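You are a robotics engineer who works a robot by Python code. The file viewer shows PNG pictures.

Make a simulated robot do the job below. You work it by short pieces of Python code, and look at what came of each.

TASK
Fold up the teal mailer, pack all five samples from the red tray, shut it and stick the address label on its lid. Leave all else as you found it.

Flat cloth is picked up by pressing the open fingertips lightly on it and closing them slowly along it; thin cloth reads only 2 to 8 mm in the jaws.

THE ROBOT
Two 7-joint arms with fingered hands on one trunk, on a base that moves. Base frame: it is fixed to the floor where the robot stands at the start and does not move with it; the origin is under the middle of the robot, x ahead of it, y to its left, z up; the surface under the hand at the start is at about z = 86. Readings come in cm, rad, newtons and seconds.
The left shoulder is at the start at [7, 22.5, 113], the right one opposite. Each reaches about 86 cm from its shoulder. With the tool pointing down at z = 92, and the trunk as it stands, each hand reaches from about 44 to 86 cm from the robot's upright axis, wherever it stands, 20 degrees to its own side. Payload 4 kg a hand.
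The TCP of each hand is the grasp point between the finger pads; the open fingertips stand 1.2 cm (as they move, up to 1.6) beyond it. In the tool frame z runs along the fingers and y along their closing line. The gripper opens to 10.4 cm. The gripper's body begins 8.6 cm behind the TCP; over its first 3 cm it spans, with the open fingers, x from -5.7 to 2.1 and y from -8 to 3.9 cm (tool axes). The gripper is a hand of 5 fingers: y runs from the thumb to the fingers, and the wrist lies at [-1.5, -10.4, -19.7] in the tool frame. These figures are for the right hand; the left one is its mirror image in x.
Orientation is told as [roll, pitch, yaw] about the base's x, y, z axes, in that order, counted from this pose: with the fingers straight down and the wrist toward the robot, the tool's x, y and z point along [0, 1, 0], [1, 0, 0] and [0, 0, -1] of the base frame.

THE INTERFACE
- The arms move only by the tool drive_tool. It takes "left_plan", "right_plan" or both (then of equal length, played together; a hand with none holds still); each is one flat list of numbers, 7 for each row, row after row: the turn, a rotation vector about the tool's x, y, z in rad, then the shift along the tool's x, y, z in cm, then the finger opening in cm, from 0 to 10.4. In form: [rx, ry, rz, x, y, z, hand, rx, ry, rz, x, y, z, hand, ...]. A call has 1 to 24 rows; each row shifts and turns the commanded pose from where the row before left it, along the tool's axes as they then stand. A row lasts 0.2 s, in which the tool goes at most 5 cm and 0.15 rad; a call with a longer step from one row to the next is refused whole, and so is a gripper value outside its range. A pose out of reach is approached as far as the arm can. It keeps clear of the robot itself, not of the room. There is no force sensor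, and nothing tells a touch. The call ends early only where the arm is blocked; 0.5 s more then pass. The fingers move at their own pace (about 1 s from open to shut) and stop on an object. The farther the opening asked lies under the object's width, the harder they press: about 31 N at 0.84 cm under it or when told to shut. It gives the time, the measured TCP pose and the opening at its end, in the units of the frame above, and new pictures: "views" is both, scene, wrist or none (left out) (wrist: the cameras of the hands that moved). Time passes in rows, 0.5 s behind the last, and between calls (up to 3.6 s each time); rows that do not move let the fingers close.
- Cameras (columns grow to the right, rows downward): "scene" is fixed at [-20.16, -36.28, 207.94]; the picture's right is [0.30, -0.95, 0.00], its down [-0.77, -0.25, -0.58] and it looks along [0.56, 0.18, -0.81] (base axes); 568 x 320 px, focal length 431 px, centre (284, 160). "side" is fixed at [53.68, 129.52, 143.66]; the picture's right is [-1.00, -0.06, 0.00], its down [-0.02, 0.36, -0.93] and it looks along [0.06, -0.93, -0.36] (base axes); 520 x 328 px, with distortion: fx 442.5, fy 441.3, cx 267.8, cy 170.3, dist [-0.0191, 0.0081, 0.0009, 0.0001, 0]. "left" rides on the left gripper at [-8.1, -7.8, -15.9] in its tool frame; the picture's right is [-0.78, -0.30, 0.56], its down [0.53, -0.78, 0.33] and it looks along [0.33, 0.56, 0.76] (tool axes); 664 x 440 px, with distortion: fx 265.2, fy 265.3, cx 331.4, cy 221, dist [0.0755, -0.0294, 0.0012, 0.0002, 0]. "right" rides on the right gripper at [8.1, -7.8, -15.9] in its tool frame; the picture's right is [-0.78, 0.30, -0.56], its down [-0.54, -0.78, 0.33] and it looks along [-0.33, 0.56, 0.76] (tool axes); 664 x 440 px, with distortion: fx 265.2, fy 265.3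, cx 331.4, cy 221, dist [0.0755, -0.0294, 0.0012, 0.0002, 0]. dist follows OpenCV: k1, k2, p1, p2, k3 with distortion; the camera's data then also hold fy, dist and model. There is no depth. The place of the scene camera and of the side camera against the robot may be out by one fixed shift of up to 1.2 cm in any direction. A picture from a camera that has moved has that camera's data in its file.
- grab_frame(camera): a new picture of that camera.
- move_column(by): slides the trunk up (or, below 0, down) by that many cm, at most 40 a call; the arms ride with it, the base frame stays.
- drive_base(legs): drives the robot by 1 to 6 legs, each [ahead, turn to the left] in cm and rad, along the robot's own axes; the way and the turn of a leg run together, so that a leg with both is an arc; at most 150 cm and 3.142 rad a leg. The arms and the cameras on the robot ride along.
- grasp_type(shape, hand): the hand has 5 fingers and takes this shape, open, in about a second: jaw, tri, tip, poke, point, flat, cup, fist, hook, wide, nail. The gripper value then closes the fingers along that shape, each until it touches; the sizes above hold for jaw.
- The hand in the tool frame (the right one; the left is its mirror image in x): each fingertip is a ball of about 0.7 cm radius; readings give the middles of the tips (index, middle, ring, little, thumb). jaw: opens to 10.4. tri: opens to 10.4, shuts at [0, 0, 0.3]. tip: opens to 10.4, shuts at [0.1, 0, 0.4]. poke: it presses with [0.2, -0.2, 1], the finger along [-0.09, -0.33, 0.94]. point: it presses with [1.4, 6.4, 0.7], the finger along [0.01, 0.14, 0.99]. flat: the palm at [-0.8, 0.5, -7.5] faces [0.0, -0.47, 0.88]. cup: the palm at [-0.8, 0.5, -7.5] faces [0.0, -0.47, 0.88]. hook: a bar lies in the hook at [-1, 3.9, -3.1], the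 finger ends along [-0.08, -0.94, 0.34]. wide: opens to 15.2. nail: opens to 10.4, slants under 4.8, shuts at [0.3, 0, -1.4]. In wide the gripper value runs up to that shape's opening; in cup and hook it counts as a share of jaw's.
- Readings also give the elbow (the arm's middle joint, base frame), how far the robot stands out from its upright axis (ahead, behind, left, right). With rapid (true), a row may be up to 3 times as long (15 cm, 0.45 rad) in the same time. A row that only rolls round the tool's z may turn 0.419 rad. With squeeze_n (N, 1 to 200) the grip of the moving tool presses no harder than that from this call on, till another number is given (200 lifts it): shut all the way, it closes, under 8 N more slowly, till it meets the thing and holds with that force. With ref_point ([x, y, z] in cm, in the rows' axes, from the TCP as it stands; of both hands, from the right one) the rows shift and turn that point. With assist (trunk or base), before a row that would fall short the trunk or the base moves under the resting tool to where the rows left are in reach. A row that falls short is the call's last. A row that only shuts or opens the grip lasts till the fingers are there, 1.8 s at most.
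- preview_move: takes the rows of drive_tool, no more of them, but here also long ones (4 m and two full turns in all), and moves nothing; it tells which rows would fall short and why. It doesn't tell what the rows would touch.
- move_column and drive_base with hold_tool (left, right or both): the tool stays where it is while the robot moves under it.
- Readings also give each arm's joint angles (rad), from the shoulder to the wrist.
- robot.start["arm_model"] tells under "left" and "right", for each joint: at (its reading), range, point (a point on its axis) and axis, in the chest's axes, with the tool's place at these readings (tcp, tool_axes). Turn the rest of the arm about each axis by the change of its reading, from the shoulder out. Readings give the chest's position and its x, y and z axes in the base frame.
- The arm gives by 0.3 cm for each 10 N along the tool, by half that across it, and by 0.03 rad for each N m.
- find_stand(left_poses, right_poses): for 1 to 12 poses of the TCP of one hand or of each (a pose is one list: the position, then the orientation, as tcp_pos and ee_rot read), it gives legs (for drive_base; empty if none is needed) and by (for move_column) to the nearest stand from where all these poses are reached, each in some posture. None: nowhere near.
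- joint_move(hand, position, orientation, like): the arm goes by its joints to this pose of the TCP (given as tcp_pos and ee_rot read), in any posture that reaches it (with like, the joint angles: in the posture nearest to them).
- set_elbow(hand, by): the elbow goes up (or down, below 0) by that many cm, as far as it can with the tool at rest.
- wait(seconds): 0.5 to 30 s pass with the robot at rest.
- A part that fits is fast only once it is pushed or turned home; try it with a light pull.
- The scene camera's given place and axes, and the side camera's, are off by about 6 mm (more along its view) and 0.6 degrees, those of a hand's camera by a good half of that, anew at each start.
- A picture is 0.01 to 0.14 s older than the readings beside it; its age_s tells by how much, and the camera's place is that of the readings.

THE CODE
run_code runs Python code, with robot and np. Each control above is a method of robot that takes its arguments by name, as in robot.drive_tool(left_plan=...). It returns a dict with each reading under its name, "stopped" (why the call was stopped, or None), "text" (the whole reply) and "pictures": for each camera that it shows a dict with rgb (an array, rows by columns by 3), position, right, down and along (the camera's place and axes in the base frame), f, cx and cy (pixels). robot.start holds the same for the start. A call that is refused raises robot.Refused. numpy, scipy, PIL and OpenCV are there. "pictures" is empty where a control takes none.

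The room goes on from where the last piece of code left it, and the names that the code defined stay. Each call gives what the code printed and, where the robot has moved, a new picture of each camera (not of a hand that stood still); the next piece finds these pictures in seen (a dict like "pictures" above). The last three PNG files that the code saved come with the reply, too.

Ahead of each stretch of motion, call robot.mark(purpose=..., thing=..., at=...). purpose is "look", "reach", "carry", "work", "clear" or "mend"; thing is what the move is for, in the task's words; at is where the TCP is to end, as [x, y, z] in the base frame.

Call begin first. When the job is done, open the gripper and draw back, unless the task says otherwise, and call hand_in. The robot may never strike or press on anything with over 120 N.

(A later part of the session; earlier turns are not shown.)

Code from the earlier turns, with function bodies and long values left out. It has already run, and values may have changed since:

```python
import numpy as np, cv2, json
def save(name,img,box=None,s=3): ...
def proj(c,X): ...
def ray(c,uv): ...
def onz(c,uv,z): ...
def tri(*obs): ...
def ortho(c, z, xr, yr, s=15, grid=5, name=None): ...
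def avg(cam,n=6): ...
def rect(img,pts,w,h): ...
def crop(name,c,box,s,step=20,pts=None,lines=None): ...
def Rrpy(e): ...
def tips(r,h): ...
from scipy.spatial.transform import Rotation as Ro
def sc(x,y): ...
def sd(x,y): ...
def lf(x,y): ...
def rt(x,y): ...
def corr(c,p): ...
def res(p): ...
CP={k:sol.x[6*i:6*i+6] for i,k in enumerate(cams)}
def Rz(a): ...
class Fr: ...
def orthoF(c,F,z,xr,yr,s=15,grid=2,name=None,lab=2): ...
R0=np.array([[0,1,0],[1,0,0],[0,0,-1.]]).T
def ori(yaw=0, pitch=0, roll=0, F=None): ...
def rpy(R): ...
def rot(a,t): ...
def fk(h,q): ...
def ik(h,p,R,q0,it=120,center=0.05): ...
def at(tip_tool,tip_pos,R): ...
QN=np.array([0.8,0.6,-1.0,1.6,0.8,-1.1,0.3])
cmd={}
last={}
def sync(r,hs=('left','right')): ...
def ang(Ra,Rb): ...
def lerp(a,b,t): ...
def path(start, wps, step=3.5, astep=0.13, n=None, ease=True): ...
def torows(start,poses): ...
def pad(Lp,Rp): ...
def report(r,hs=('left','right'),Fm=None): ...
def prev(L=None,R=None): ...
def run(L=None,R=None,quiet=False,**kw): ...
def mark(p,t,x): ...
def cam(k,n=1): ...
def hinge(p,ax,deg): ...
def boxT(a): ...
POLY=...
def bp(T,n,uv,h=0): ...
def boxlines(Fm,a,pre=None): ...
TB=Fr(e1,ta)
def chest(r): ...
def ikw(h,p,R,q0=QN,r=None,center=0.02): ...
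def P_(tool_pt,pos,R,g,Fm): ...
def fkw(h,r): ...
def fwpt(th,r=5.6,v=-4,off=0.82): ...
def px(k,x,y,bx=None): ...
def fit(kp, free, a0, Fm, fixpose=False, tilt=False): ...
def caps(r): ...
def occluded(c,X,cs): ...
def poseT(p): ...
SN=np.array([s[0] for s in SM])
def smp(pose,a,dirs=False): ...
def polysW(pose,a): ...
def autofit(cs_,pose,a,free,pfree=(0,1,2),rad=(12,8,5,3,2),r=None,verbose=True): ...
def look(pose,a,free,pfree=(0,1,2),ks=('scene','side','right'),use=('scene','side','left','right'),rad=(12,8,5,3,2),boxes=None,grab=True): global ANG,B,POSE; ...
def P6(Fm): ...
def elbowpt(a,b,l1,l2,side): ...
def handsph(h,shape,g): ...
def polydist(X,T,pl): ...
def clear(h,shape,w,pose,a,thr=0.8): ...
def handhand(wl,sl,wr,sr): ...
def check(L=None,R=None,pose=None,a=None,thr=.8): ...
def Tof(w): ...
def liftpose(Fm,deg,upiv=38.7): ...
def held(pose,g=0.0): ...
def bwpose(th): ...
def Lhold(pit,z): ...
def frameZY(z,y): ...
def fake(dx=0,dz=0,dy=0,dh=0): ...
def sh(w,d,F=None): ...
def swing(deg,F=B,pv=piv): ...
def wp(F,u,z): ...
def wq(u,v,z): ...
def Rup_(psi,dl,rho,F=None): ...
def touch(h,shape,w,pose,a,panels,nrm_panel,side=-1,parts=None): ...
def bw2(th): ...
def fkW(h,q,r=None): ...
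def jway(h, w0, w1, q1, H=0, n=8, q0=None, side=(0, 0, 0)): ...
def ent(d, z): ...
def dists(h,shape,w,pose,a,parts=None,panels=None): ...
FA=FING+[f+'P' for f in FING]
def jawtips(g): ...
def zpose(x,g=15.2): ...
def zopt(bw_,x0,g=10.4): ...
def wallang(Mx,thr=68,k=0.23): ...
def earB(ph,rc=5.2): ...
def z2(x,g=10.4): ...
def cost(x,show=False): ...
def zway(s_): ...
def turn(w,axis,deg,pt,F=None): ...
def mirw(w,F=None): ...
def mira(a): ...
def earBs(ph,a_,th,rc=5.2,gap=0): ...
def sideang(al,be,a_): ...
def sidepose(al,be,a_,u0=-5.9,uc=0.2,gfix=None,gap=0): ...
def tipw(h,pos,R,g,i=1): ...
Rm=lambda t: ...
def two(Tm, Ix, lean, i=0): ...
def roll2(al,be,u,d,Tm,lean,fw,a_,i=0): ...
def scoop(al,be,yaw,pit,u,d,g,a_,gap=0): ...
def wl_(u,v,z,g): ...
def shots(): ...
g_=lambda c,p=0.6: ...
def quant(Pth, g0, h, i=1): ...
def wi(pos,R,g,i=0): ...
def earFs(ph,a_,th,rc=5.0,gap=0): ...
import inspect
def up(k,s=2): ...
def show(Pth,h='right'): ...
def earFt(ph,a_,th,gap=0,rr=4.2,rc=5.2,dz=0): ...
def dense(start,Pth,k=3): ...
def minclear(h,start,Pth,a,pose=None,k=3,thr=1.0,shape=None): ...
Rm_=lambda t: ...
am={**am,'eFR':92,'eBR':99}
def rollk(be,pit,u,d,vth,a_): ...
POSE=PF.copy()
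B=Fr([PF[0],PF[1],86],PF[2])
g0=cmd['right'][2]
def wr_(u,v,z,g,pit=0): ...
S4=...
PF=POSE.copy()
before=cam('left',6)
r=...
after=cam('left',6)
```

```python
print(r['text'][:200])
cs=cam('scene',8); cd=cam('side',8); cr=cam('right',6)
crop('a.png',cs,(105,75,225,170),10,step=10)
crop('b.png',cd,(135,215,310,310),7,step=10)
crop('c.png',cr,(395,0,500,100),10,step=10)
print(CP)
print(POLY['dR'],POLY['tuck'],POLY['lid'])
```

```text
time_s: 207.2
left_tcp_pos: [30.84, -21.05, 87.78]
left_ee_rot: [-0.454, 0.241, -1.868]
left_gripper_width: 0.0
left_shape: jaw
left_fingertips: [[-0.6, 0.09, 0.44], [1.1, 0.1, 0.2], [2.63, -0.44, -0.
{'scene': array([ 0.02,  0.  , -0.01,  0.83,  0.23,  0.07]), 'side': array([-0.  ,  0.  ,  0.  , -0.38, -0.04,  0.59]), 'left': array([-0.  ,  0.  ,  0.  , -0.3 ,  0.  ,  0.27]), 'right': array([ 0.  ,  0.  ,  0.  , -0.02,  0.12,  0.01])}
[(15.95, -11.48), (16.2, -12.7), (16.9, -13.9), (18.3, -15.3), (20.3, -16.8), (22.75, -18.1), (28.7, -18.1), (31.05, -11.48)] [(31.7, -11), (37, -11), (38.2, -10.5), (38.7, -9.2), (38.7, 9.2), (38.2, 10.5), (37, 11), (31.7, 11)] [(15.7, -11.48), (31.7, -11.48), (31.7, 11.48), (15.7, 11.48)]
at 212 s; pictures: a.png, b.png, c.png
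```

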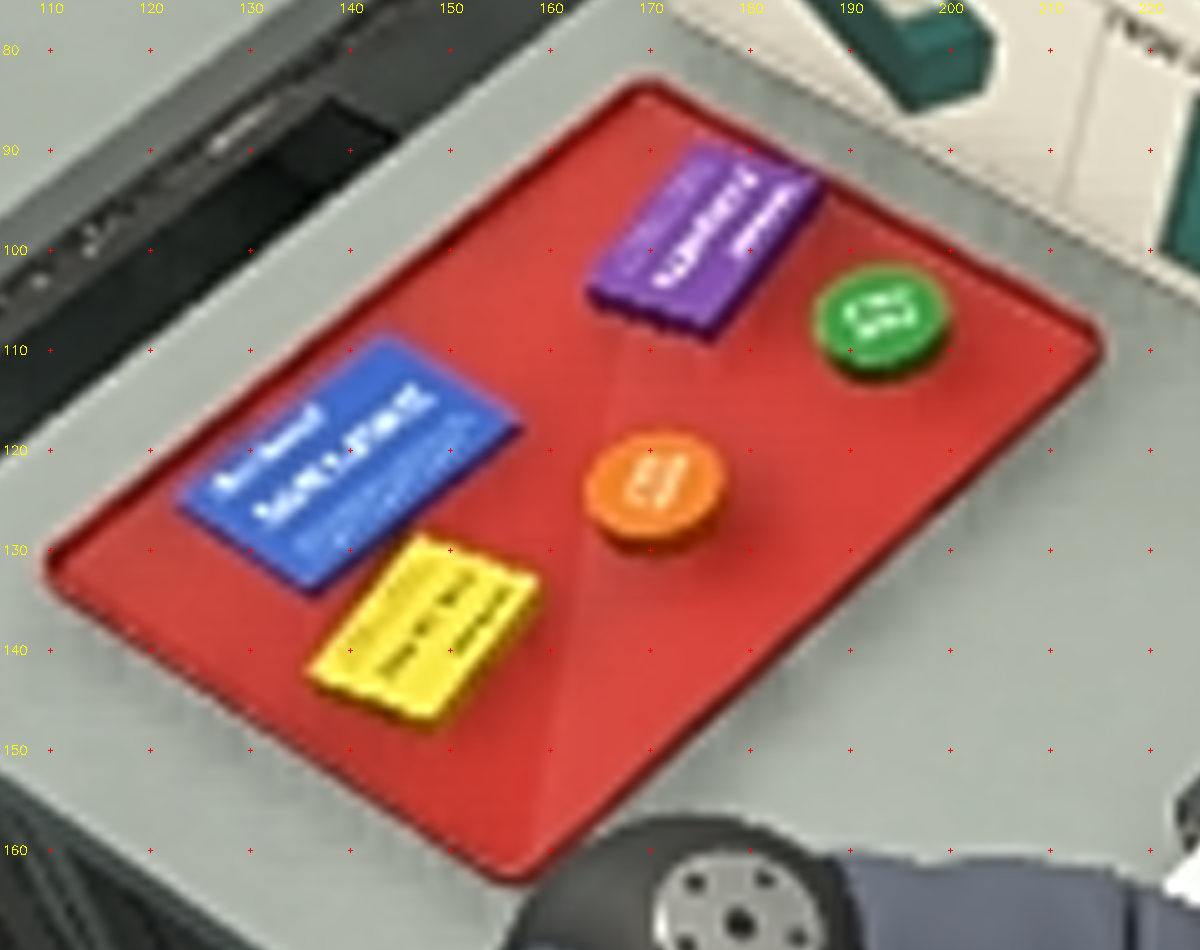

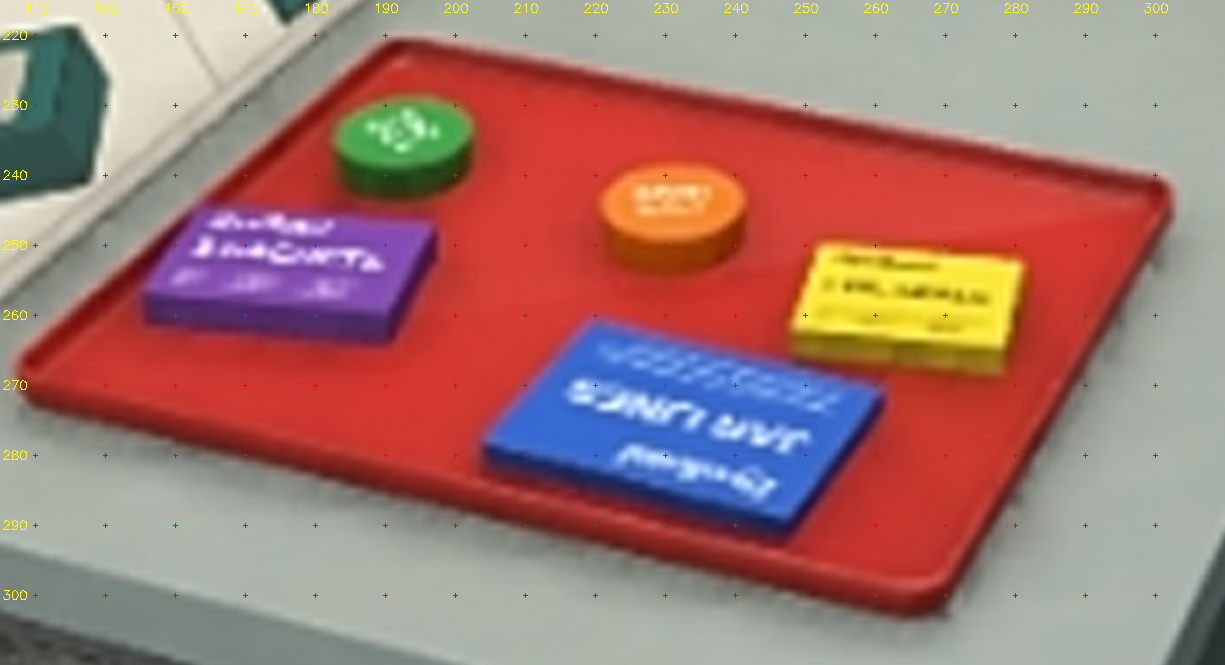

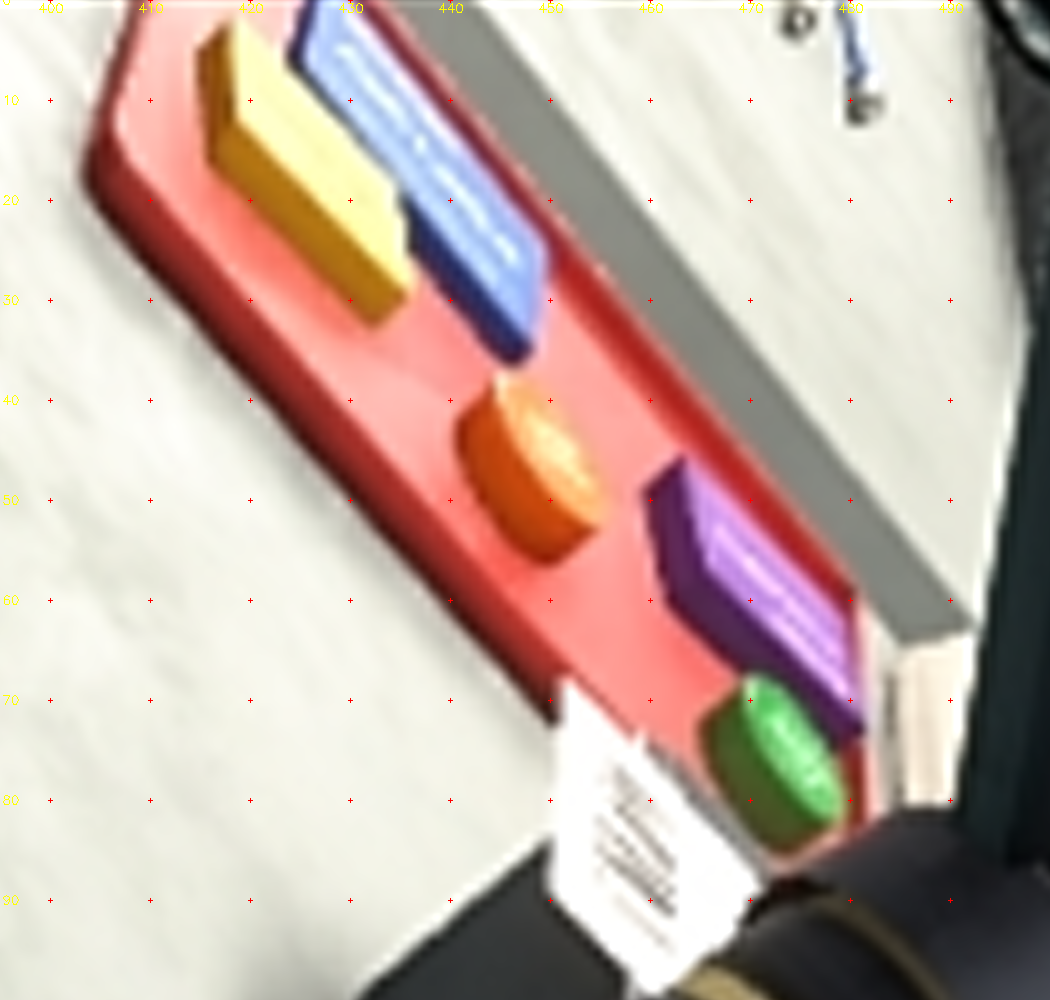

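```python
S_=lambda x,y: np.array([105+x/10,75+y/10]); D_=lambda x,y: np.array([135+x/7,215+y/7])
obs=dict(blue=[((385,332),(481,447)),((522,418),(590,320)),((312,587),(885,388)),((175,495),(790,520))],
 yellow=[((418,533),(790,328)),((540,575),(818,240)),((430,718),(1025,260)),((305,672),(1005,348))],
 purple=[((702,135),(143,293)),((825,172),(195,203)),((712,325),(437,222)),((585,287),(390,312))],
 green=[((882,315),(403,130))],orange=[((656,483),(673,200))])
SM={}
for n,o in obs.items():
    X=[]
    for s,d in o:
        x,e=tri((cs,S_(*s)),(cd,D_(*d))); X.append(TB.l(x)); print(n,TB.l(x),np.concatenate(e))
    X=np.array(X); SM[n]=dict(c=X.mean(0),X=X)
    if len(X)==4:
        l=(X[0]-X[3]+X[1]-X[2])/2; w=(X[0]-X[1]+X[3]-X[2])/2
        print('  centre',X.mean(0),'L %.2f W %.2f yaw %.1f / %.1f'%(np.linalg.norm(l[:2]),np.linalg.norm(w[:2]),np.degrees(np.arctan2(l[1],l[0])),np.degrees(np.arctan2(w[1],w[0]))-90))
# heights from the side camera
for n,top,bot in (('blue',(481,447),(482,468)),('yellow',(1005,348),(1004,374)),('purple',(390,312),(390,344)),('green',(403,165),(403,199)),('orange',(673,238),(673,273))):
    zt=SM[n]['c'][2]+86; P=onz(cd,D_(*top),zt); hs=np.arange(0,3,.02); e=[np.linalg.norm(proj(cd,P-[0,0,h])-D_(*bot)) for h in hs]; print(n,'top',round(zt-86,2),'h',hs[np.argmin(e)].round(2))
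for n,a,b in (('green',(333,133),(474,128)),('orange',(599,203),(747,198))):
    zt=SM[n]['c'][2]+86; print(n,'dia',np.linalg.norm(onz(cd,D_(*a),zt)-onz(cd,D_(*b),zt)))
for s,d in (((650,78),(22,368)),((1100,340),(398,40)),((510,876),(1168,183)),((48,565),(930,590))):
    x,e=tri((cs,S_(*s)),(cd,D_(*d))); print('tray',TB.l(x),np.concatenate(e))
orthoF(cs,TB,1.6,(2,44),(38,76),s=24,grid=2,name='a.png'); orthoF(cd,TB,1.6,(2,44),(38,76),s=24,grid=2,name='b.png');
```

```text
blue [22.27 66.86  1.15] [-0.   0.1 -0.1 -0.1]
blue [22.18 59.36  1.23] [ 0.  -0.1  0.1  0.1]
blue [11.71 59.54  1.19] [-0.1  0.1 -0.1 -0.1]
blue [11.85 66.99  1.2 ] [-0.1  0.1 -0.2 -0.1]
  centre [17.   63.19  1.19] L 10.45 W 7.47 yaw -0.8 / -0.8
yellow [15.63 57.99  1.6 ] [-0.   0.  -0.1 -0. ]
yellow [16.76 52.81  1.72] [ 0. -0.  0.  0.]
yellow [ 9.79 51.3   1.55] [ 0. -0.  0.  0.]
yellow [ 8.69 56.52  1.5 ] [-0.  0. -0. -0.]
  centre [12.72 54.65  1.59] L 7.11 W 5.32 yaw 12.1 / 12.1
purple [36.59 63.88  1.88] [-0.1  0.3 -0.5 -0.4]
purple [37.96 58.49  1.99] [-0.   0.1 -0.1 -0.1]
purple [29.5  56.45  1.82] [ 0. -0.  0.  0.]
purple [28.2  61.92  1.72] [ 0.  -0.1  0.2  0.1]
  centre [33.06 60.18  1.85] L 8.66 W 5.59 yaw 13.4 / 13.8
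green [33.63 51.45  1.98] [ 0.1 -0.1  0.2  0.1]
orange [22.39 52.41  1.91] [ 0.  -0.1  0.1  0.1]
blue top 1.19 h 0.78
yellow top 1.59 h 0.98
purple top 1.85 h 1.22
green top 1.98 h 1.38
orange top 1.91 h 1.38
green dia 5.097153062883405
orange dia 5.157148099647564
tray [38.16 68.38  1.34] [-0.1  0.2 -0.3 -0.2]
tray [37.93 44.3   1.37] [ 0.1 -0.2  0.2  0.2]
tray [ 6.73 44.2   1.23] [ 0.2 -0.3  0.4  0.2]
tray [ 6.88 68.36  0.97] [-0.1  0.1 -0.2 -0.1]
at 212 s; pictures: a.png, b.png
```

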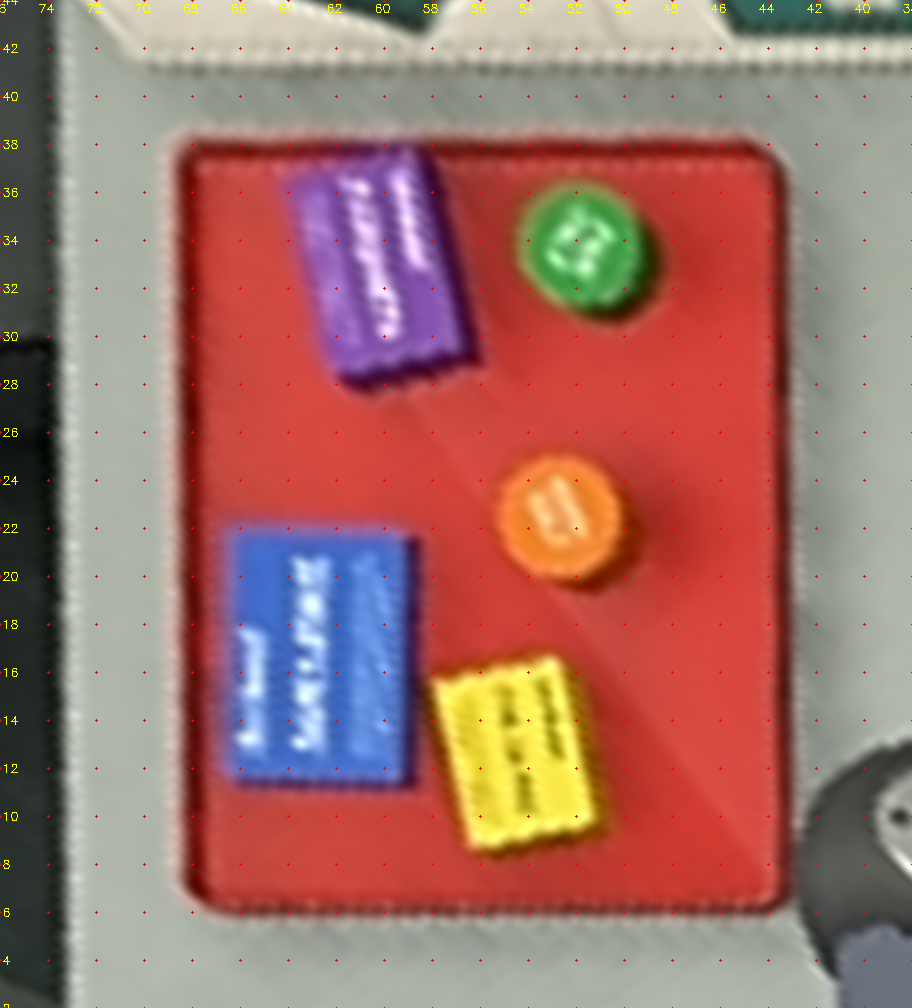

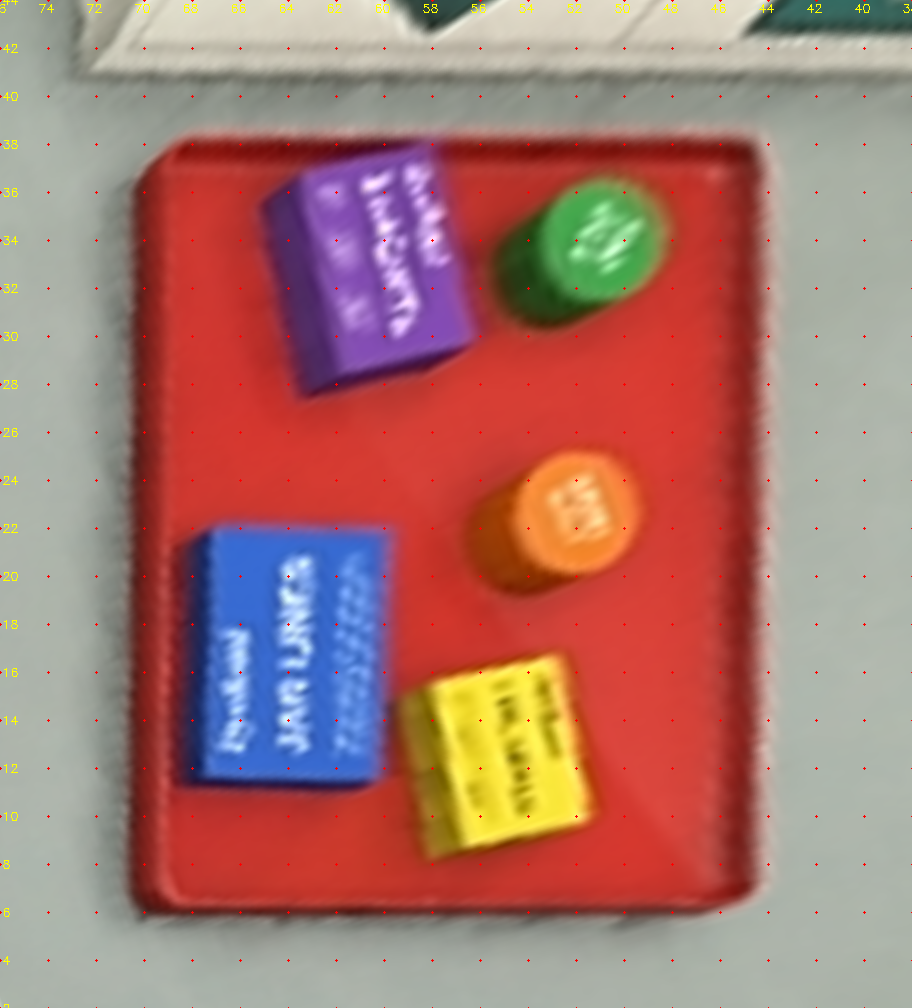

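```python
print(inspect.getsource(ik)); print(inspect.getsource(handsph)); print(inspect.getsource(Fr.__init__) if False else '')
r=last['r']; print(r['robot x, y, heading'], r['chest position'], TB.l(np.array(r['chest position'])))
print(robot.start['arm_model']['left'])
```

```text
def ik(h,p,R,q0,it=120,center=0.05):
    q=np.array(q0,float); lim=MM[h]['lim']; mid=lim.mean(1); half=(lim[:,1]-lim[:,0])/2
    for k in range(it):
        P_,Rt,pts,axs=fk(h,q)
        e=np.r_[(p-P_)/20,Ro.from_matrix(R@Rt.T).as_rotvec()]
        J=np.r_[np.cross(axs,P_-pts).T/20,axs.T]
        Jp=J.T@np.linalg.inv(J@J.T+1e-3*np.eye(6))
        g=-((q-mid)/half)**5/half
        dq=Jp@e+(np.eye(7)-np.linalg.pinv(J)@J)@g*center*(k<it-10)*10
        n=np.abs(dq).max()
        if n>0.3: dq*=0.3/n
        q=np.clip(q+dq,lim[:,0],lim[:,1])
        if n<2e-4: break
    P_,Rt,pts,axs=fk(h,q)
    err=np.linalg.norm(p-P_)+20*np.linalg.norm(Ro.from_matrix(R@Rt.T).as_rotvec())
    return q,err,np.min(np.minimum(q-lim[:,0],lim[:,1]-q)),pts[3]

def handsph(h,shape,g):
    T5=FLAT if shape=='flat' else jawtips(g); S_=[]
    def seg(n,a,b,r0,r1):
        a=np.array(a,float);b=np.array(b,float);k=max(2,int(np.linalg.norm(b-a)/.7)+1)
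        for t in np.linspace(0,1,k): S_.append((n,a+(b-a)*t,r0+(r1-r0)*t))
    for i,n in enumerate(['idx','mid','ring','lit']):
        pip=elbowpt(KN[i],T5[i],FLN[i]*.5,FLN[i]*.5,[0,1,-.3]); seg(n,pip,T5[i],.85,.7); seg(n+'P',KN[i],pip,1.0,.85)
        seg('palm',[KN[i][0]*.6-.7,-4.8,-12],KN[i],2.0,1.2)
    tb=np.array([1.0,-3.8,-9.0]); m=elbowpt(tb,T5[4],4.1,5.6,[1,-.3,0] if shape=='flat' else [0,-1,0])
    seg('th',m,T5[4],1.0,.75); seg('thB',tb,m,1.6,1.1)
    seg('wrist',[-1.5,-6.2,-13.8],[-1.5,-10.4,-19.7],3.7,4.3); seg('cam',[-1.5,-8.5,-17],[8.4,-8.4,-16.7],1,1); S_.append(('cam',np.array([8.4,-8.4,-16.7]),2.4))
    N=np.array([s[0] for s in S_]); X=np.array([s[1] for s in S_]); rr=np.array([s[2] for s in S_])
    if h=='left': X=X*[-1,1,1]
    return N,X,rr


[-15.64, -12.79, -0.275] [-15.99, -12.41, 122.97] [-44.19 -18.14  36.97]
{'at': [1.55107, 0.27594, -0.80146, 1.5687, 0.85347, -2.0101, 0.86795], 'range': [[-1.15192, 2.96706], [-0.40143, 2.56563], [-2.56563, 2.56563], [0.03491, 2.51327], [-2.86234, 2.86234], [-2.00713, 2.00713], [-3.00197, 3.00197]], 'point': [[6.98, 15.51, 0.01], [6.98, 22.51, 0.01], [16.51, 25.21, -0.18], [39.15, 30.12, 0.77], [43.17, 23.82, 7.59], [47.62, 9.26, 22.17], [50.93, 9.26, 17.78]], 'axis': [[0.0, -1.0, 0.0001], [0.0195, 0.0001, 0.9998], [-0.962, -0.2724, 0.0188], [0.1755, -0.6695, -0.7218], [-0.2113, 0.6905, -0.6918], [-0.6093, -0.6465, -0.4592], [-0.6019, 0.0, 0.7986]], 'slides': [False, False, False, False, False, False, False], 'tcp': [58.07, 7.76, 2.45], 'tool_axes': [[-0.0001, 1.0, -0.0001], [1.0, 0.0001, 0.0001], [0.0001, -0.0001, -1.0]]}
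at 212 s; pictures: none, as the robot has not moved
```

```python
def standr(x,y,hd,z=37): 
    return {'chest position':TB.w([x,y,z]),'robot x, y, heading':[0,0,TB.a+np.radians(hd)]}
BN=Fr(TB.w([12,-21,0]),TB.a)
PICK=dict(blue=(17,63.2,-0.8),yellow=(12.72,54.65,12),purple=(33.06,60.18,103.5),green=(33.63,51.45,10),orange=(22.39,52.41,10))
PLACE=dict(blue=(0.8,-3.8,-90),yellow=(0.5,5.3,0),purple=(0.8,-3.8,0),green=(0.8,-3.8,-30),orange=(0.5,5.0,-10))
seeds=[QN,np.array([1.5,.3,-1.5,1.2,1.5,-1.1,0]),np.array([1.0,1.0,-.5,.8,-.5,-1.2,1.0])]
def bestik(h,p,R,r,seeds=seeds):
    o=[ikw(h,p,R,q0=s,r=r) for s in seeds]; o.sort(key=lambda t:(t[1]>.2,-t[2]+t[1])); return o[0]
for st in [(-32,0,-15),(-32,5,-15),(-30,5,-10),(-30,10,-15),(-32,10,0),(-30,0,0),(-30,-5,0)]:
    for z in (37,27):
        r_=standr(*st,z); s=''
        for n,(x,y,yw) in PICK.items():
            q,e,m,el=bestik('left',TB.w([x,y,1.6]),ori(yw,0,0,TB),r_); s+=' %s e%.1f m%.2f'%(n[0],e,m)
        s+=' |'
        for n,(x,y,yw) in PLACE.items():
            q,e,m,el=bestik('left',BN.w([x,y,2]),ori(yw,0,0,BN),r_); s+=' %s e%.1f m%.2f'%(n[0],e,m)
        print(st,z,s)
```

```text
(-32, 0, -15) 37  b e0.0 m0.73 y e0.0 m0.61 p e0.0 m0.44 g e0.0 m1.17 o e0.0 m0.83 | b e0.0 m0.59 y e0.0 m0.36 p e0.0 m0.29 g e0.0 m0.47 o e0.0 m0.43
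(-32, 0, -15) 27  b e0.0 m0.62 y e0.0 m0.42 p e0.0 m0.46 g e0.0 m1.07 o e0.0 m0.70 | b e0.0 m0.61 y e0.0 m0.44 p e0.0 m0.29 g e0.0 m0.47 o e0.0 m0.48
(-32, 5, -15) 37  b e0.0 m0.68 y e0.0 m0.57 p e0.0 m0.55 g e0.0 m1.16 o e0.0 m0.77 | b e0.0 m0.43 y e0.0 m0.37 p e0.0 m0.14 g e0.0 m0.31 o e0.0 m0.44
(-32, 5, -15) 27  b e0.0 m0.57 y e0.0 m0.42 p e0.0 m0.37 g e0.0 m1.05 o e0.0 m0.67 | b e0.0 m0.46 y e0.0 m0.39 p e0.0 m0.15 g e0.0 m0.32 o e0.0 m0.45
(-30, 5, -10) 37  b e0.0 m0.78 y e0.0 m0.54 p e0.0 m0.51 g e0.0 m1.12 o e0.0 m0.74 | b e0.0 m0.32 y e0.0 m0.30 p e0.0 m0.03 g e0.0 m0.20 o e0.0 m0.35
(-30, 5, -10) 27  b e0.0 m0.64 y e0.0 m0.43 p e0.0 m0.35 g e0.0 m1.01 o e0.0 m0.63 | b e0.0 m0.34 y e0.0 m0.28 p e0.0 m0.03 g e0.0 m0.21 o e0.0 m0.35
(-30, 10, -15) 37  b e0.0 m0.66 y e0.0 m0.39 p e0.0 m0.45 g e0.0 m0.95 o e0.0 m0.59 | b e0.0 m0.27 y e0.0 m0.26 p e4.1 m0.00 g e0.0 m0.14 o e0.0 m0.31
(-30, 10, -15) 27  b e0.0 m0.49 y e0.0 m0.27 p e0.0 m0.31 g e0.0 m0.85 o e0.0 m0.48 | b e0.0 m0.30 y e0.0 m0.26 p e2.3 m0.00 g e0.0 m0.16 o e0.0 m0.31
(-32, 10, 0) 37  b e0.0 m0.93 y e0.0 m0.51 p e0.0 m0.38 g e0.0 m1.19 o e0.0 m0.78 | b e13.6 m0.00 y e2.9 m0.00 p e28.5 m0.00 g e16.1 m0.00 o e0.0 m0.02
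(-32, 10, 0) 27  b e0.0 m0.83 y e0.0 m0.40 p e0.0 m0.35 g e0.0 m1.01 o e0.0 m0.68 | b e9.4 m0.00 y e2.8 m0.00 p e26.1 m0.00 g e14.1 m0.00 o e0.0 m0.02
(-30, 0, 0) 37  b e0.0 m1.07 y e0.0 m0.73 p e1.1 m0.00 g e0.0 m1.08 o e0.0 m0.95 | b e0.0 m0.25 y e0.0 m0.27 p e0.0 m0.00 g e0.0 m0.16 o e0.0 m0.33
(-30, 0, 0) 27  b e0.0 m0.95 y e0.0 m0.62 p e0.0 m0.38 g e0.0 m1.10 o e0.0 m0.85 | b e0.0 m0.27 y e0.0 m0.26 p e0.9 m0.00 g e0.0 m0.16 o e0.0 m0.31
(-30, -5, 0) 37  b e0.0 m0.97 y e0.0 m0.89 p e3.3 m0.08 g e0.0 m0.88 o e0.0 m1.11 | b e0.0 m0.41 y e0.0 m0.37 p e0.0 m0.16 g e0.0 m0.32 o e0.0 m0.45
(-30, -5, 0) 27  b e0.0 m0.95 y e0.0 m0.78 p e1.6 m0.06 g e0.0 m1.02 o e0.0 m1.01 | b e0.0 m0.42 y e0.0 m0.39 p e0.0 m0.14 g e0.0 m0.31 o e0.0 m0.45
at 212 s; pictures: none, as the robot has not moved
```

```python
B=Fr([PF[0],PF[1],86],PF[2])
aF={**sideang(90,180,am),'eFR':90,'eBR':90,'fw':87,'bw':86,'lid':0,'dR':16}
Rp=[wr_(-.6,-12.25,9.3,1.6),wr_(-.8,-12.25,9.0,3.2),wr_(-.9,-12.25,7.2,3.2),wr_(-.9,-12.25,5.6,3.2),wr_(-.9,-12.25,5.3,1.8),wr_(-.9,-12.25,5.3,0),wr_(-.9,-12.25,5.3,0)]
mark('reach','mailer: right side wall',Rp[-1][0])
r=run(R=Rp)
BN=Fr(TB.w([12,-19,0]),TB.a); PN=np.array([BN.o[0],BN.o[1],BN.a,0,0,0])
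def reframe(w,F0,F1): return (F1.w(F0.l(w[0])),F1.R@F0.R.T@w[1],w[2])
def flapL(ps,a_,gap=0,s=7.2,wd=4.9):
    I=lambda xs,ys: float(np.interp(ps,xs,ys))
    a={**a_,'dL':ps}; T=boxT(a); J=jawtips(0)*[-1,1,1]
    w=P_(J[0],bp(T,'dL',(15.7+s,11.48+wd),-.85),ori(I([0,100],[-112,-95]),I([0,100],[-48,-55]),0,BN),0,BN)
    w,b=touch('left','jaw',w,PN,a,['dL'],'dL',parts=FA+['th']); return (w[0]-gap*(BN.R@T['dL'][:3,2]),w[1],w[2]),a,b
q=np.array(r['left_joint angles'])
for ps in (0,25,50,75,100):
    w,a,b=flapL(ps,aF); q,e,m,el=ikw('left',w[0],w[1],q0=q)
    print(ps,BN.l(w[0]),b,clear('left','jaw',w,PN,a,3.0),q.round(2),round(e,2),round(m,2),TB.l(el).round(0))
```

```text
t 215.0
right tcp(B) [ -0.91 -12.18   5.3 ] err [-0.01  0.07  0.  ] rot err [ 0.   -0.    0.01] w 0.52 q [ 0.6   0.62 -0.62  1.84  1.32 -1.46 -0.74]
   tips(B) [[-1.98, -11.24, 4.84], [0.06, -11.21, 4.93], [1.8, -11.24, 5.31], [3.32, -11.18, 6.49], [-1.04, -12.96, 5.05]]
0 [11.05 16.86 14.49] (0.18, 'dL', 'idx', [27.4, 17.4]) {'dL': 'idx -0.0'} [ 1.28  0.32 -1.08  0.36  2.53 -1.88 -1.74] 9.95 0.13 [-7. 14. 29.]
25 [ 8.65 16.8  14.64] (-0.03, 'dL', 'idx', [22.9, 16.4]) {'dL': 'idx 0.0'} [ 1.21  0.31 -0.74  0.36  2.26 -1.91 -1.71] 6.48 0.1 [-8. 14. 27.]
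50 [ 6.72 15.84 14.75] (-0.03, 'dL', 'idx', [22.9, 16.4]) {'lid': 'ring 2.4', 'dL': 'idx -0.0'} [ 1.14  0.27 -0.48  0.36  2.04 -1.9  -1.7 ] 3.18 0.11 [-8. 13. 25.]
75 [ 5.38 14.16 14.81] (-0.03, 'dL', 'idx', [22.9, 16.4]) {'lid': 'ring 1.3', 'dL': 'idx -0.0'} [ 1.15  0.21 -0.37  0.26  1.95 -1.87 -1.75] 0.0 0.14 [-7. 12. 25.]
100 [ 4.78 12.69 14.83] (0.57, 'dL', 'ring', [23.4, 13.1]) {'lid': 'lit 0.5', 'dL': 'ring -0.0'} [ 0.95  0.28 -0.39  0.65  2.08 -1.69 -1.59] 0.0 0.32 [-11.  14.  20.]
at 215 s; pictures: scene, right, side
```

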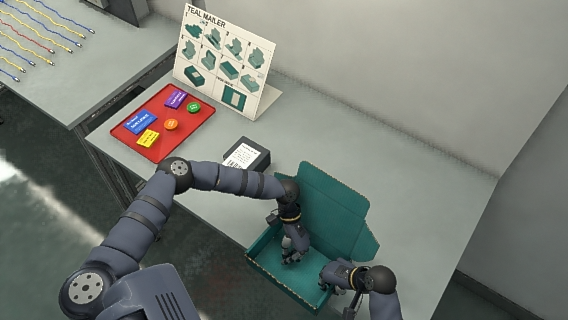

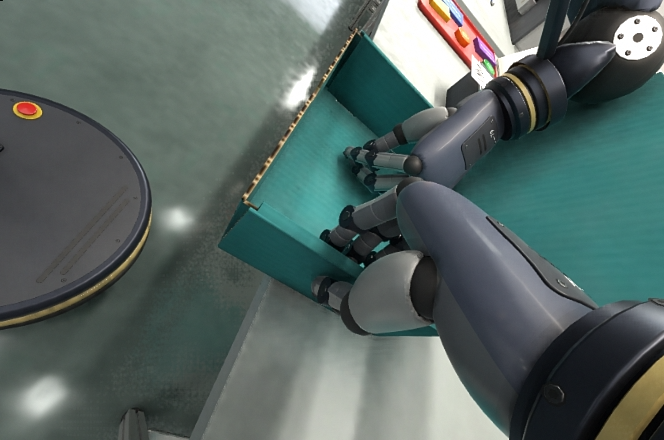

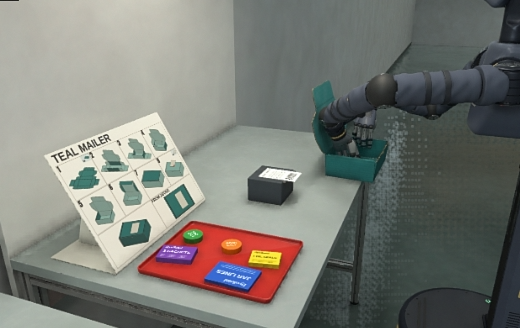

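```python
def flapL(ps,a_,F,Pp,gap=0,s=7.4):
    I=lambda xs,ys: float(np.interp(ps,xs,ys))
    a={**a_,'dL':ps}; T=boxT(a); J=jawtips(0)*[-1,1,1]
    w=P_(J[0],bp(T,'dL',(15.7+s,11.48+I([0,100],[5.0,5.0])),-.85),ori(I([0,40,100],[-100,-92,-66]),I([0,100],[-45,-52]),0,F),0,F)
    w,b=touch('left','jaw',w,Pp,a,['dL'],'dL',parts=FA+['th']); return (w[0]-gap*(F.R@T['dL'][:3,2]),w[1],w[2]),a,b
q=np.array(r['left_joint angles'])
for ps in (0,25,50,75,100):
    w,a,b=flapL(ps,aF,B,PF); q,e,m,el=ikw('left',w[0],w[1],q0=q)
    print(ps,B.l(w[0]),b,clear('left','jaw',w,PF,a,3.0),q.round(2),round(e,2),round(m,2),TB.l(el).round(0))
wf0=flapL(0,aF,B,PF,gap=2.0)[0]
L0=cmd['left']; print(B.l(L0[0]),Ro.from_matrix(B.R.T@L0[1]@R0.T).as_euler('ZYX',degrees=True))
W=[sh(L0,(-.1,0,1.3)),(B.w([-2.0,5.2,5.5]),ori(-88,8,-14,B),0),(B.w([-2.5,6.5,11.5]),ori(-84,-4,-4,B),0),(B.w([-1.0,13,14.5]),ori(-84,-20,0,B),0),(B.w([3.0,20.5,15.0]),ori(-88,-34,0,B),0),(B.w([9,22.3,15.0]),ori(-94,-42,0,B),0),sh(wf0,(0,3.2,0)),wf0]
La=path(L0,W,step=3.6)
check(L=La,a={**aF,'lid':-3},pose=PF,thr=1.5)
prev(L=La)
```

```text
0 [11.21 17.13 14.72] (0.45, 'dL', 'idxP', [27.7, 17.3]) {'dL': 'idxP 0.0'} [ 1.15  0.35 -0.66  0.43  2.13 -1.87 -1.71] 0.0 0.13 [-9. 16. 25.]
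25 [ 8.57 17.1  14.87] (0.06, 'dL', 'idx', [27.6, 17.5]) {'dL': 'idx -0.0'} [ 0.91  0.5  -0.53  0.88  2.18 -1.69 -1.52] 0.0 0.32 [-14.  20.  20.]
50 [ 6.47 16.1  14.99] (-0.03, 'dL', 'idx', [23.1, 16.5]) {'dL': 'idx 0.0'} [ 0.69  0.53 -0.35  1.19  2.12 -1.52 -1.38] 0.0 0.48 [-18.  21.  16.]
75 [ 5.   14.43 15.06] (-0.03, 'dL', 'idx', [23.1, 16.5]) {'lid': 'ring 2.6', 'dL': 'idx 0.0'} [ 0.47  0.5  -0.17  1.49  1.99 -1.32 -1.24] 0.0 0.69 [-23.  21.  12.]
100 [ 4.39 12.33 15.07] (-0.03, 'dL', 'idx', [23.1, 16.5]) {'lid': 'ring 1.8', 'dL': 'idx 0.0'} [ 0.3   0.45 -0.1   1.71  1.84 -1.11 -1.13] 0.0 0.8 [-27.  19.   9.]
[-1.18  4.69  1.3 ] [-87.64  13.91 -26.7 ]
0 L {'base': 'ring 0.5', 'bw': 'palm 0.7', 'lid': 'wrist -2.3', 'tuck': 'wrist -1.5', 'dL': 'wrist -2.3', 'table': 'ring 0.8'} R  palm/mid 6.9
1 L {'lid': 'wrist 0.4', 'tuck': 'wrist 0.5', 'dL': 'wrist 0.4'} R  midP/mid 7.2
2 L {} R  mid/mid 7.4
3 L {} R  mid/midP 8.8
4 L {} R  mid/palm 10.6
5 L {} R  mid/palm 14.3
6 L {} R  mid/palm 18.0
7 L {} R  mid/palm 21.7
8 L {} R  idx/mid 25.3
9 L {} R  idx/ring 27.7
10 L {} R  idx/ring 29.2
11 L {} R  idx/ring 29.2
12 L {} R  idx/ring 27.7
13 L {'dL': 'idxP 1.4'} R  idx/ring 26.1
PREVIEW(14 rows): left hand would fall short: row 13 (row 13: the arm is stretched; short by 2.6 cm and 0.052 rad; the last pose is in reach with the trunk moved by -10.0 cm; with assist the robot looks for a place from which the rows are in reach)
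left fingertips at the last pose, as now bent (base frame): [[47.8, -14.0, 100.4], [49.4, -14.7, 100.4], [51.1, -14.8, 100.5], [52.5, -15.4, 101.8], [48.5, -14.3, 101.2]]
at 217 s; pictures: scene, side
```

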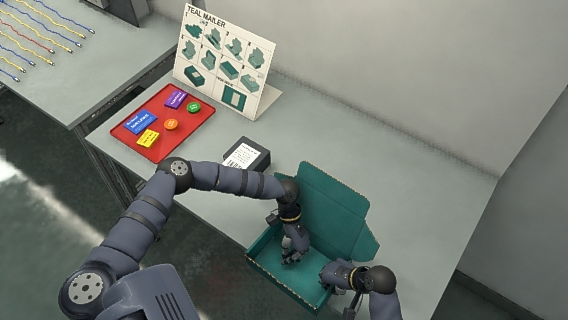

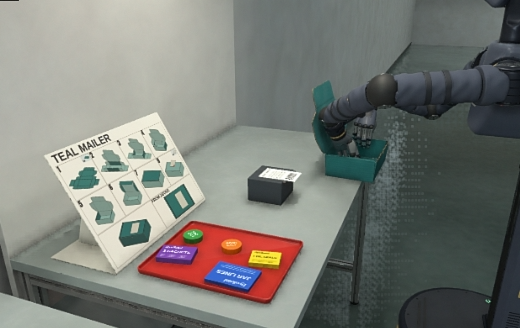

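```python
def flapL(ps,a_,F,Pp,gap=0,s=7.6):
    I=lambda xs,ys: float(np.interp(ps,xs,ys))
    a={**a_,'dL':ps}; T=boxT(a); J=jawtips(0)*[-1,1,1]
    w=P_(J[0],bp(T,'dL',(15.7+s,11.48+I([0,40,100],[5.6,5.3,5.1])),-.85),ori(I([0,40,100],[-86,-84,-64]),I([0,100],[-56,-54]),0,F),0,F)
    w,b=touch('left','jaw',w,Pp,a,['dL'],'dL',parts=FA+['th']); return (w[0]-gap*(F.R@T['dL'][:3,2]),w[1],w[2]),a,b
q=np.array(r['left_joint angles'])
for ps in (0,25,50,75,100):
    w,a,b=flapL(ps,aF,B,PF); q,e,m,el=ikw('left',w[0],w[1],q0=q)
    print(ps,B.l(w[0]),b,clear('left','jaw',w,PF,a,3.0),q.round(2),round(e,2),round(m,2),TB.l(el).round(0),'wrist',TB.l(w[0]+w[1]@[1.5,-10.4,-19.7]).round(0))
wf0=flapL(0,aF,B,PF,gap=1.6)[0]
W=[sh(L0,(-.1,0,1.3)),(B.w([-2.0,5.2,5.5]),ori(-88,8,-14,B),0),(B.w([-2.5,6.5,11.5]),ori(-84,-6,-4,B),0),(B.w([-1.0,13,14.5]),ori(-82,-24,0,B),0),(B.w([3.0,20.5,15.0]),ori(-83,-42,0,B),0),(B.w([9,22.0,15.0]),ori(-85,-53,0,B),0),sh(wf0,(0,3.0,0)),wf0]
La=path(L0,W,step=3.6)
print(minclear('left',La[1],La[2:],aF,thr=2.5))
if prev(L=La):
    mark('reach','mailer: left dust flap',La[-1][0])
    run(L=La)
    look(PF,aF,['lid','bw'],pfree=(0,1,2),ks=('scene','left','right'))
```

```text
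0 [11.09 17.83 14.77] (0.49, 'dL', 'idx', [26.9, 18.5]) {'dL': 'idx -0.0'} [ 0.84  0.43 -0.33  0.81  2.15 -1.64 -1.54] 0.0 0.36 [-14.  18.  18.] wrist [17. 23. 17.]
25 [ 8.21 17.5  14.98] (-0.02, 'dL', 'idx', [26.2, 18.0]) {'dL': 'idx -0.0'} [ 0.69  0.47 -0.24  1.06  2.13 -1.57 -1.44] 0.0 0.44 [-18.  20.  15.] wrist [13. 22. 18.]
50 [ 6.18 16.3  15.12] (-0.03, 'dL', 'idx', [23.3, 16.7]) {'dL': 'idx 0.0'} [ 0.54  0.48 -0.16  1.29  2.09 -1.46 -1.35] 0.0 0.55 [-21.  20.  13.] wrist [10. 21. 18.]
75 [ 4.78 14.48 15.22] (-0.03, 'dL', 'idx', [23.3, 16.7]) {'lid': 'ring 3.0', 'dL': 'idx 0.0'} [ 0.38  0.45 -0.08  1.55  1.97 -1.28 -1.24] 0.0 0.73 [-25.  19.  10.] wrist [ 5. 19. 18.]
100 [ 4.28 12.31 15.25] (-0.03, 'dL', 'idx', [23.3, 16.6]) {'lid': 'ring 2.0', 'dL': 'idx -0.0'} [ 0.27  0.43 -0.07  1.73  1.84 -1.08 -1.14] 0.0 0.78 [-28.  18.   8.] wrist [ 1. 16. 18.]
{'lid': (0.3, 'wrist', -0.7), 'tuck': (0.4, 'wrist', -0.7), 'dL': (0.4, 'wrist', -0.7)}
PREVIEW(15 rows): every row is in reach
left fingertips at the last pose, as now bent (base frame): [[47.6, -13.4, 100.6], [49.3, -13.7, 100.6], [50.9, -13.3, 100.5], [52.5, -13.4, 101.7], [48.3, -13.3, 101.4]]
t 222.7
left tcp(B) [12.91 17.96 14.37] err [ 0.22  0.13 -0.29] rot err [-0.  0. -0.] w 0.0 q [ 1.02  0.51 -0.85  0.62  2.58 -1.59 -1.72]
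   tips(B) [[12.13, 17.6, 14.21], [13.85, 17.8, 14.25], [15.58, 18.35, 14.38], [17.14, 19.05, 15.52], [12.85, 17.63, 15.34]]
Traceback (most recent call last):
  File "code131", line 18, in <module>
    look(PF,aF,['lid','bw'],pfree=(0,1,2),ks=('scene','left','right'))
    ~~~~^^^^^^^^^^^^^^^^^^^^^^^^^^^^^^^^^^^^^^^^^^^^^^^^^^^^^^^^^^^^^^
  File "code22", line 71, in look
    POSE,ANG=autofit([last[k] for k in use],pose,a,free,pfree,rad) if (free or pfree) else (np.array(pose,float),{**ANG0,**a})
             ~~~~~~~^^^^^^^^^^^^^^^^^^^^^^^^^^^^^^^^^^^^^^^^^^^^^^
  File "code22", line 41, in autofit
    X,Dd=smp(pose,a,True); M=[]
         ~~~^^^^^^^^^^^^^
  File "code22", line 34, in smp
    m=SN==n; X[m]=(SP[m]@(P@T[n]).T)[:,:3]; Dd[m]=(SD[m]@(P@T[n]).T)[:,:3]
             ~^^^
IndexError: boolean index did not match indexed array along axis 0; size of axis is 5 but size of corresponding boolean axis is 619
at 223 s; pictures: scene, left, side
```

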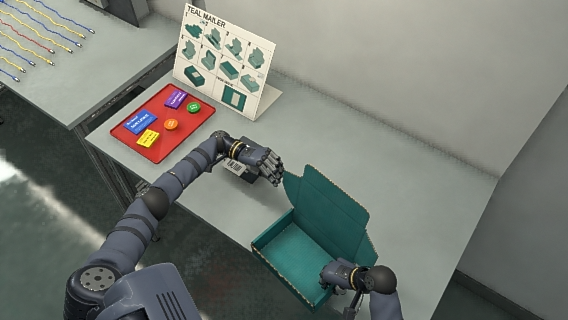

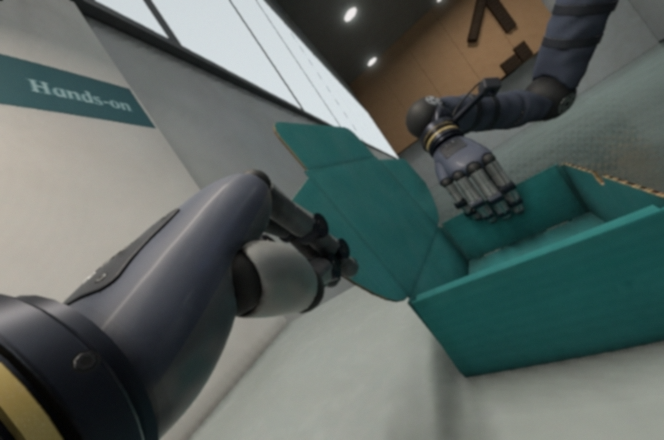

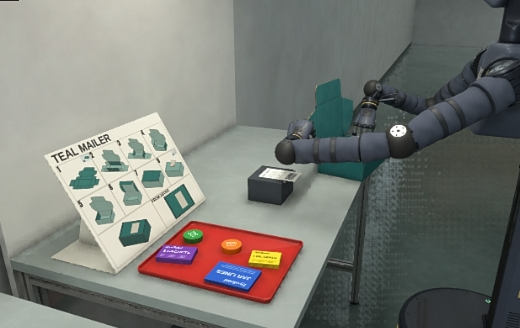

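```python
SAMP=SM; SM=list(SN)
p0=PF.copy(); p0[2]-=np.radians(6); p0[:2]+=(B.R@[1.3,0,0])[:2]
look(p0,aF,['lid','bw','dL'],pfree=(0,1,2,3,4,5),ks=('scene','left','right'),boxes={'scene':((230,130,410,320),5)})
print(np.degrees(POSE[4:6]),POSE[3])
print(B.l(tips(last['r'],'left')))
```

```text
pose [ 31.83 -26.42  -0.48  -0.19   0.03   0.  ] yaw -27.6 TB [  5.63 -17.29   0.  ] {'lid': '3.1+-1.0', 'bw': '84.2+-0.8', 'dL': '1.3+-1.9'} n [144, 126, 120, 81] med 0.4
[1.86 0.05] -0.19423377332716427
[[ 7.86 19.1  14.21]
 [ 9.54 19.54 14.25]
 [11.17 20.32 14.38]
 [12.61 21.23 15.52]
 [ 8.57 19.22 15.34]]
at 223 s; pictures: a.png, b.png, c.png
```

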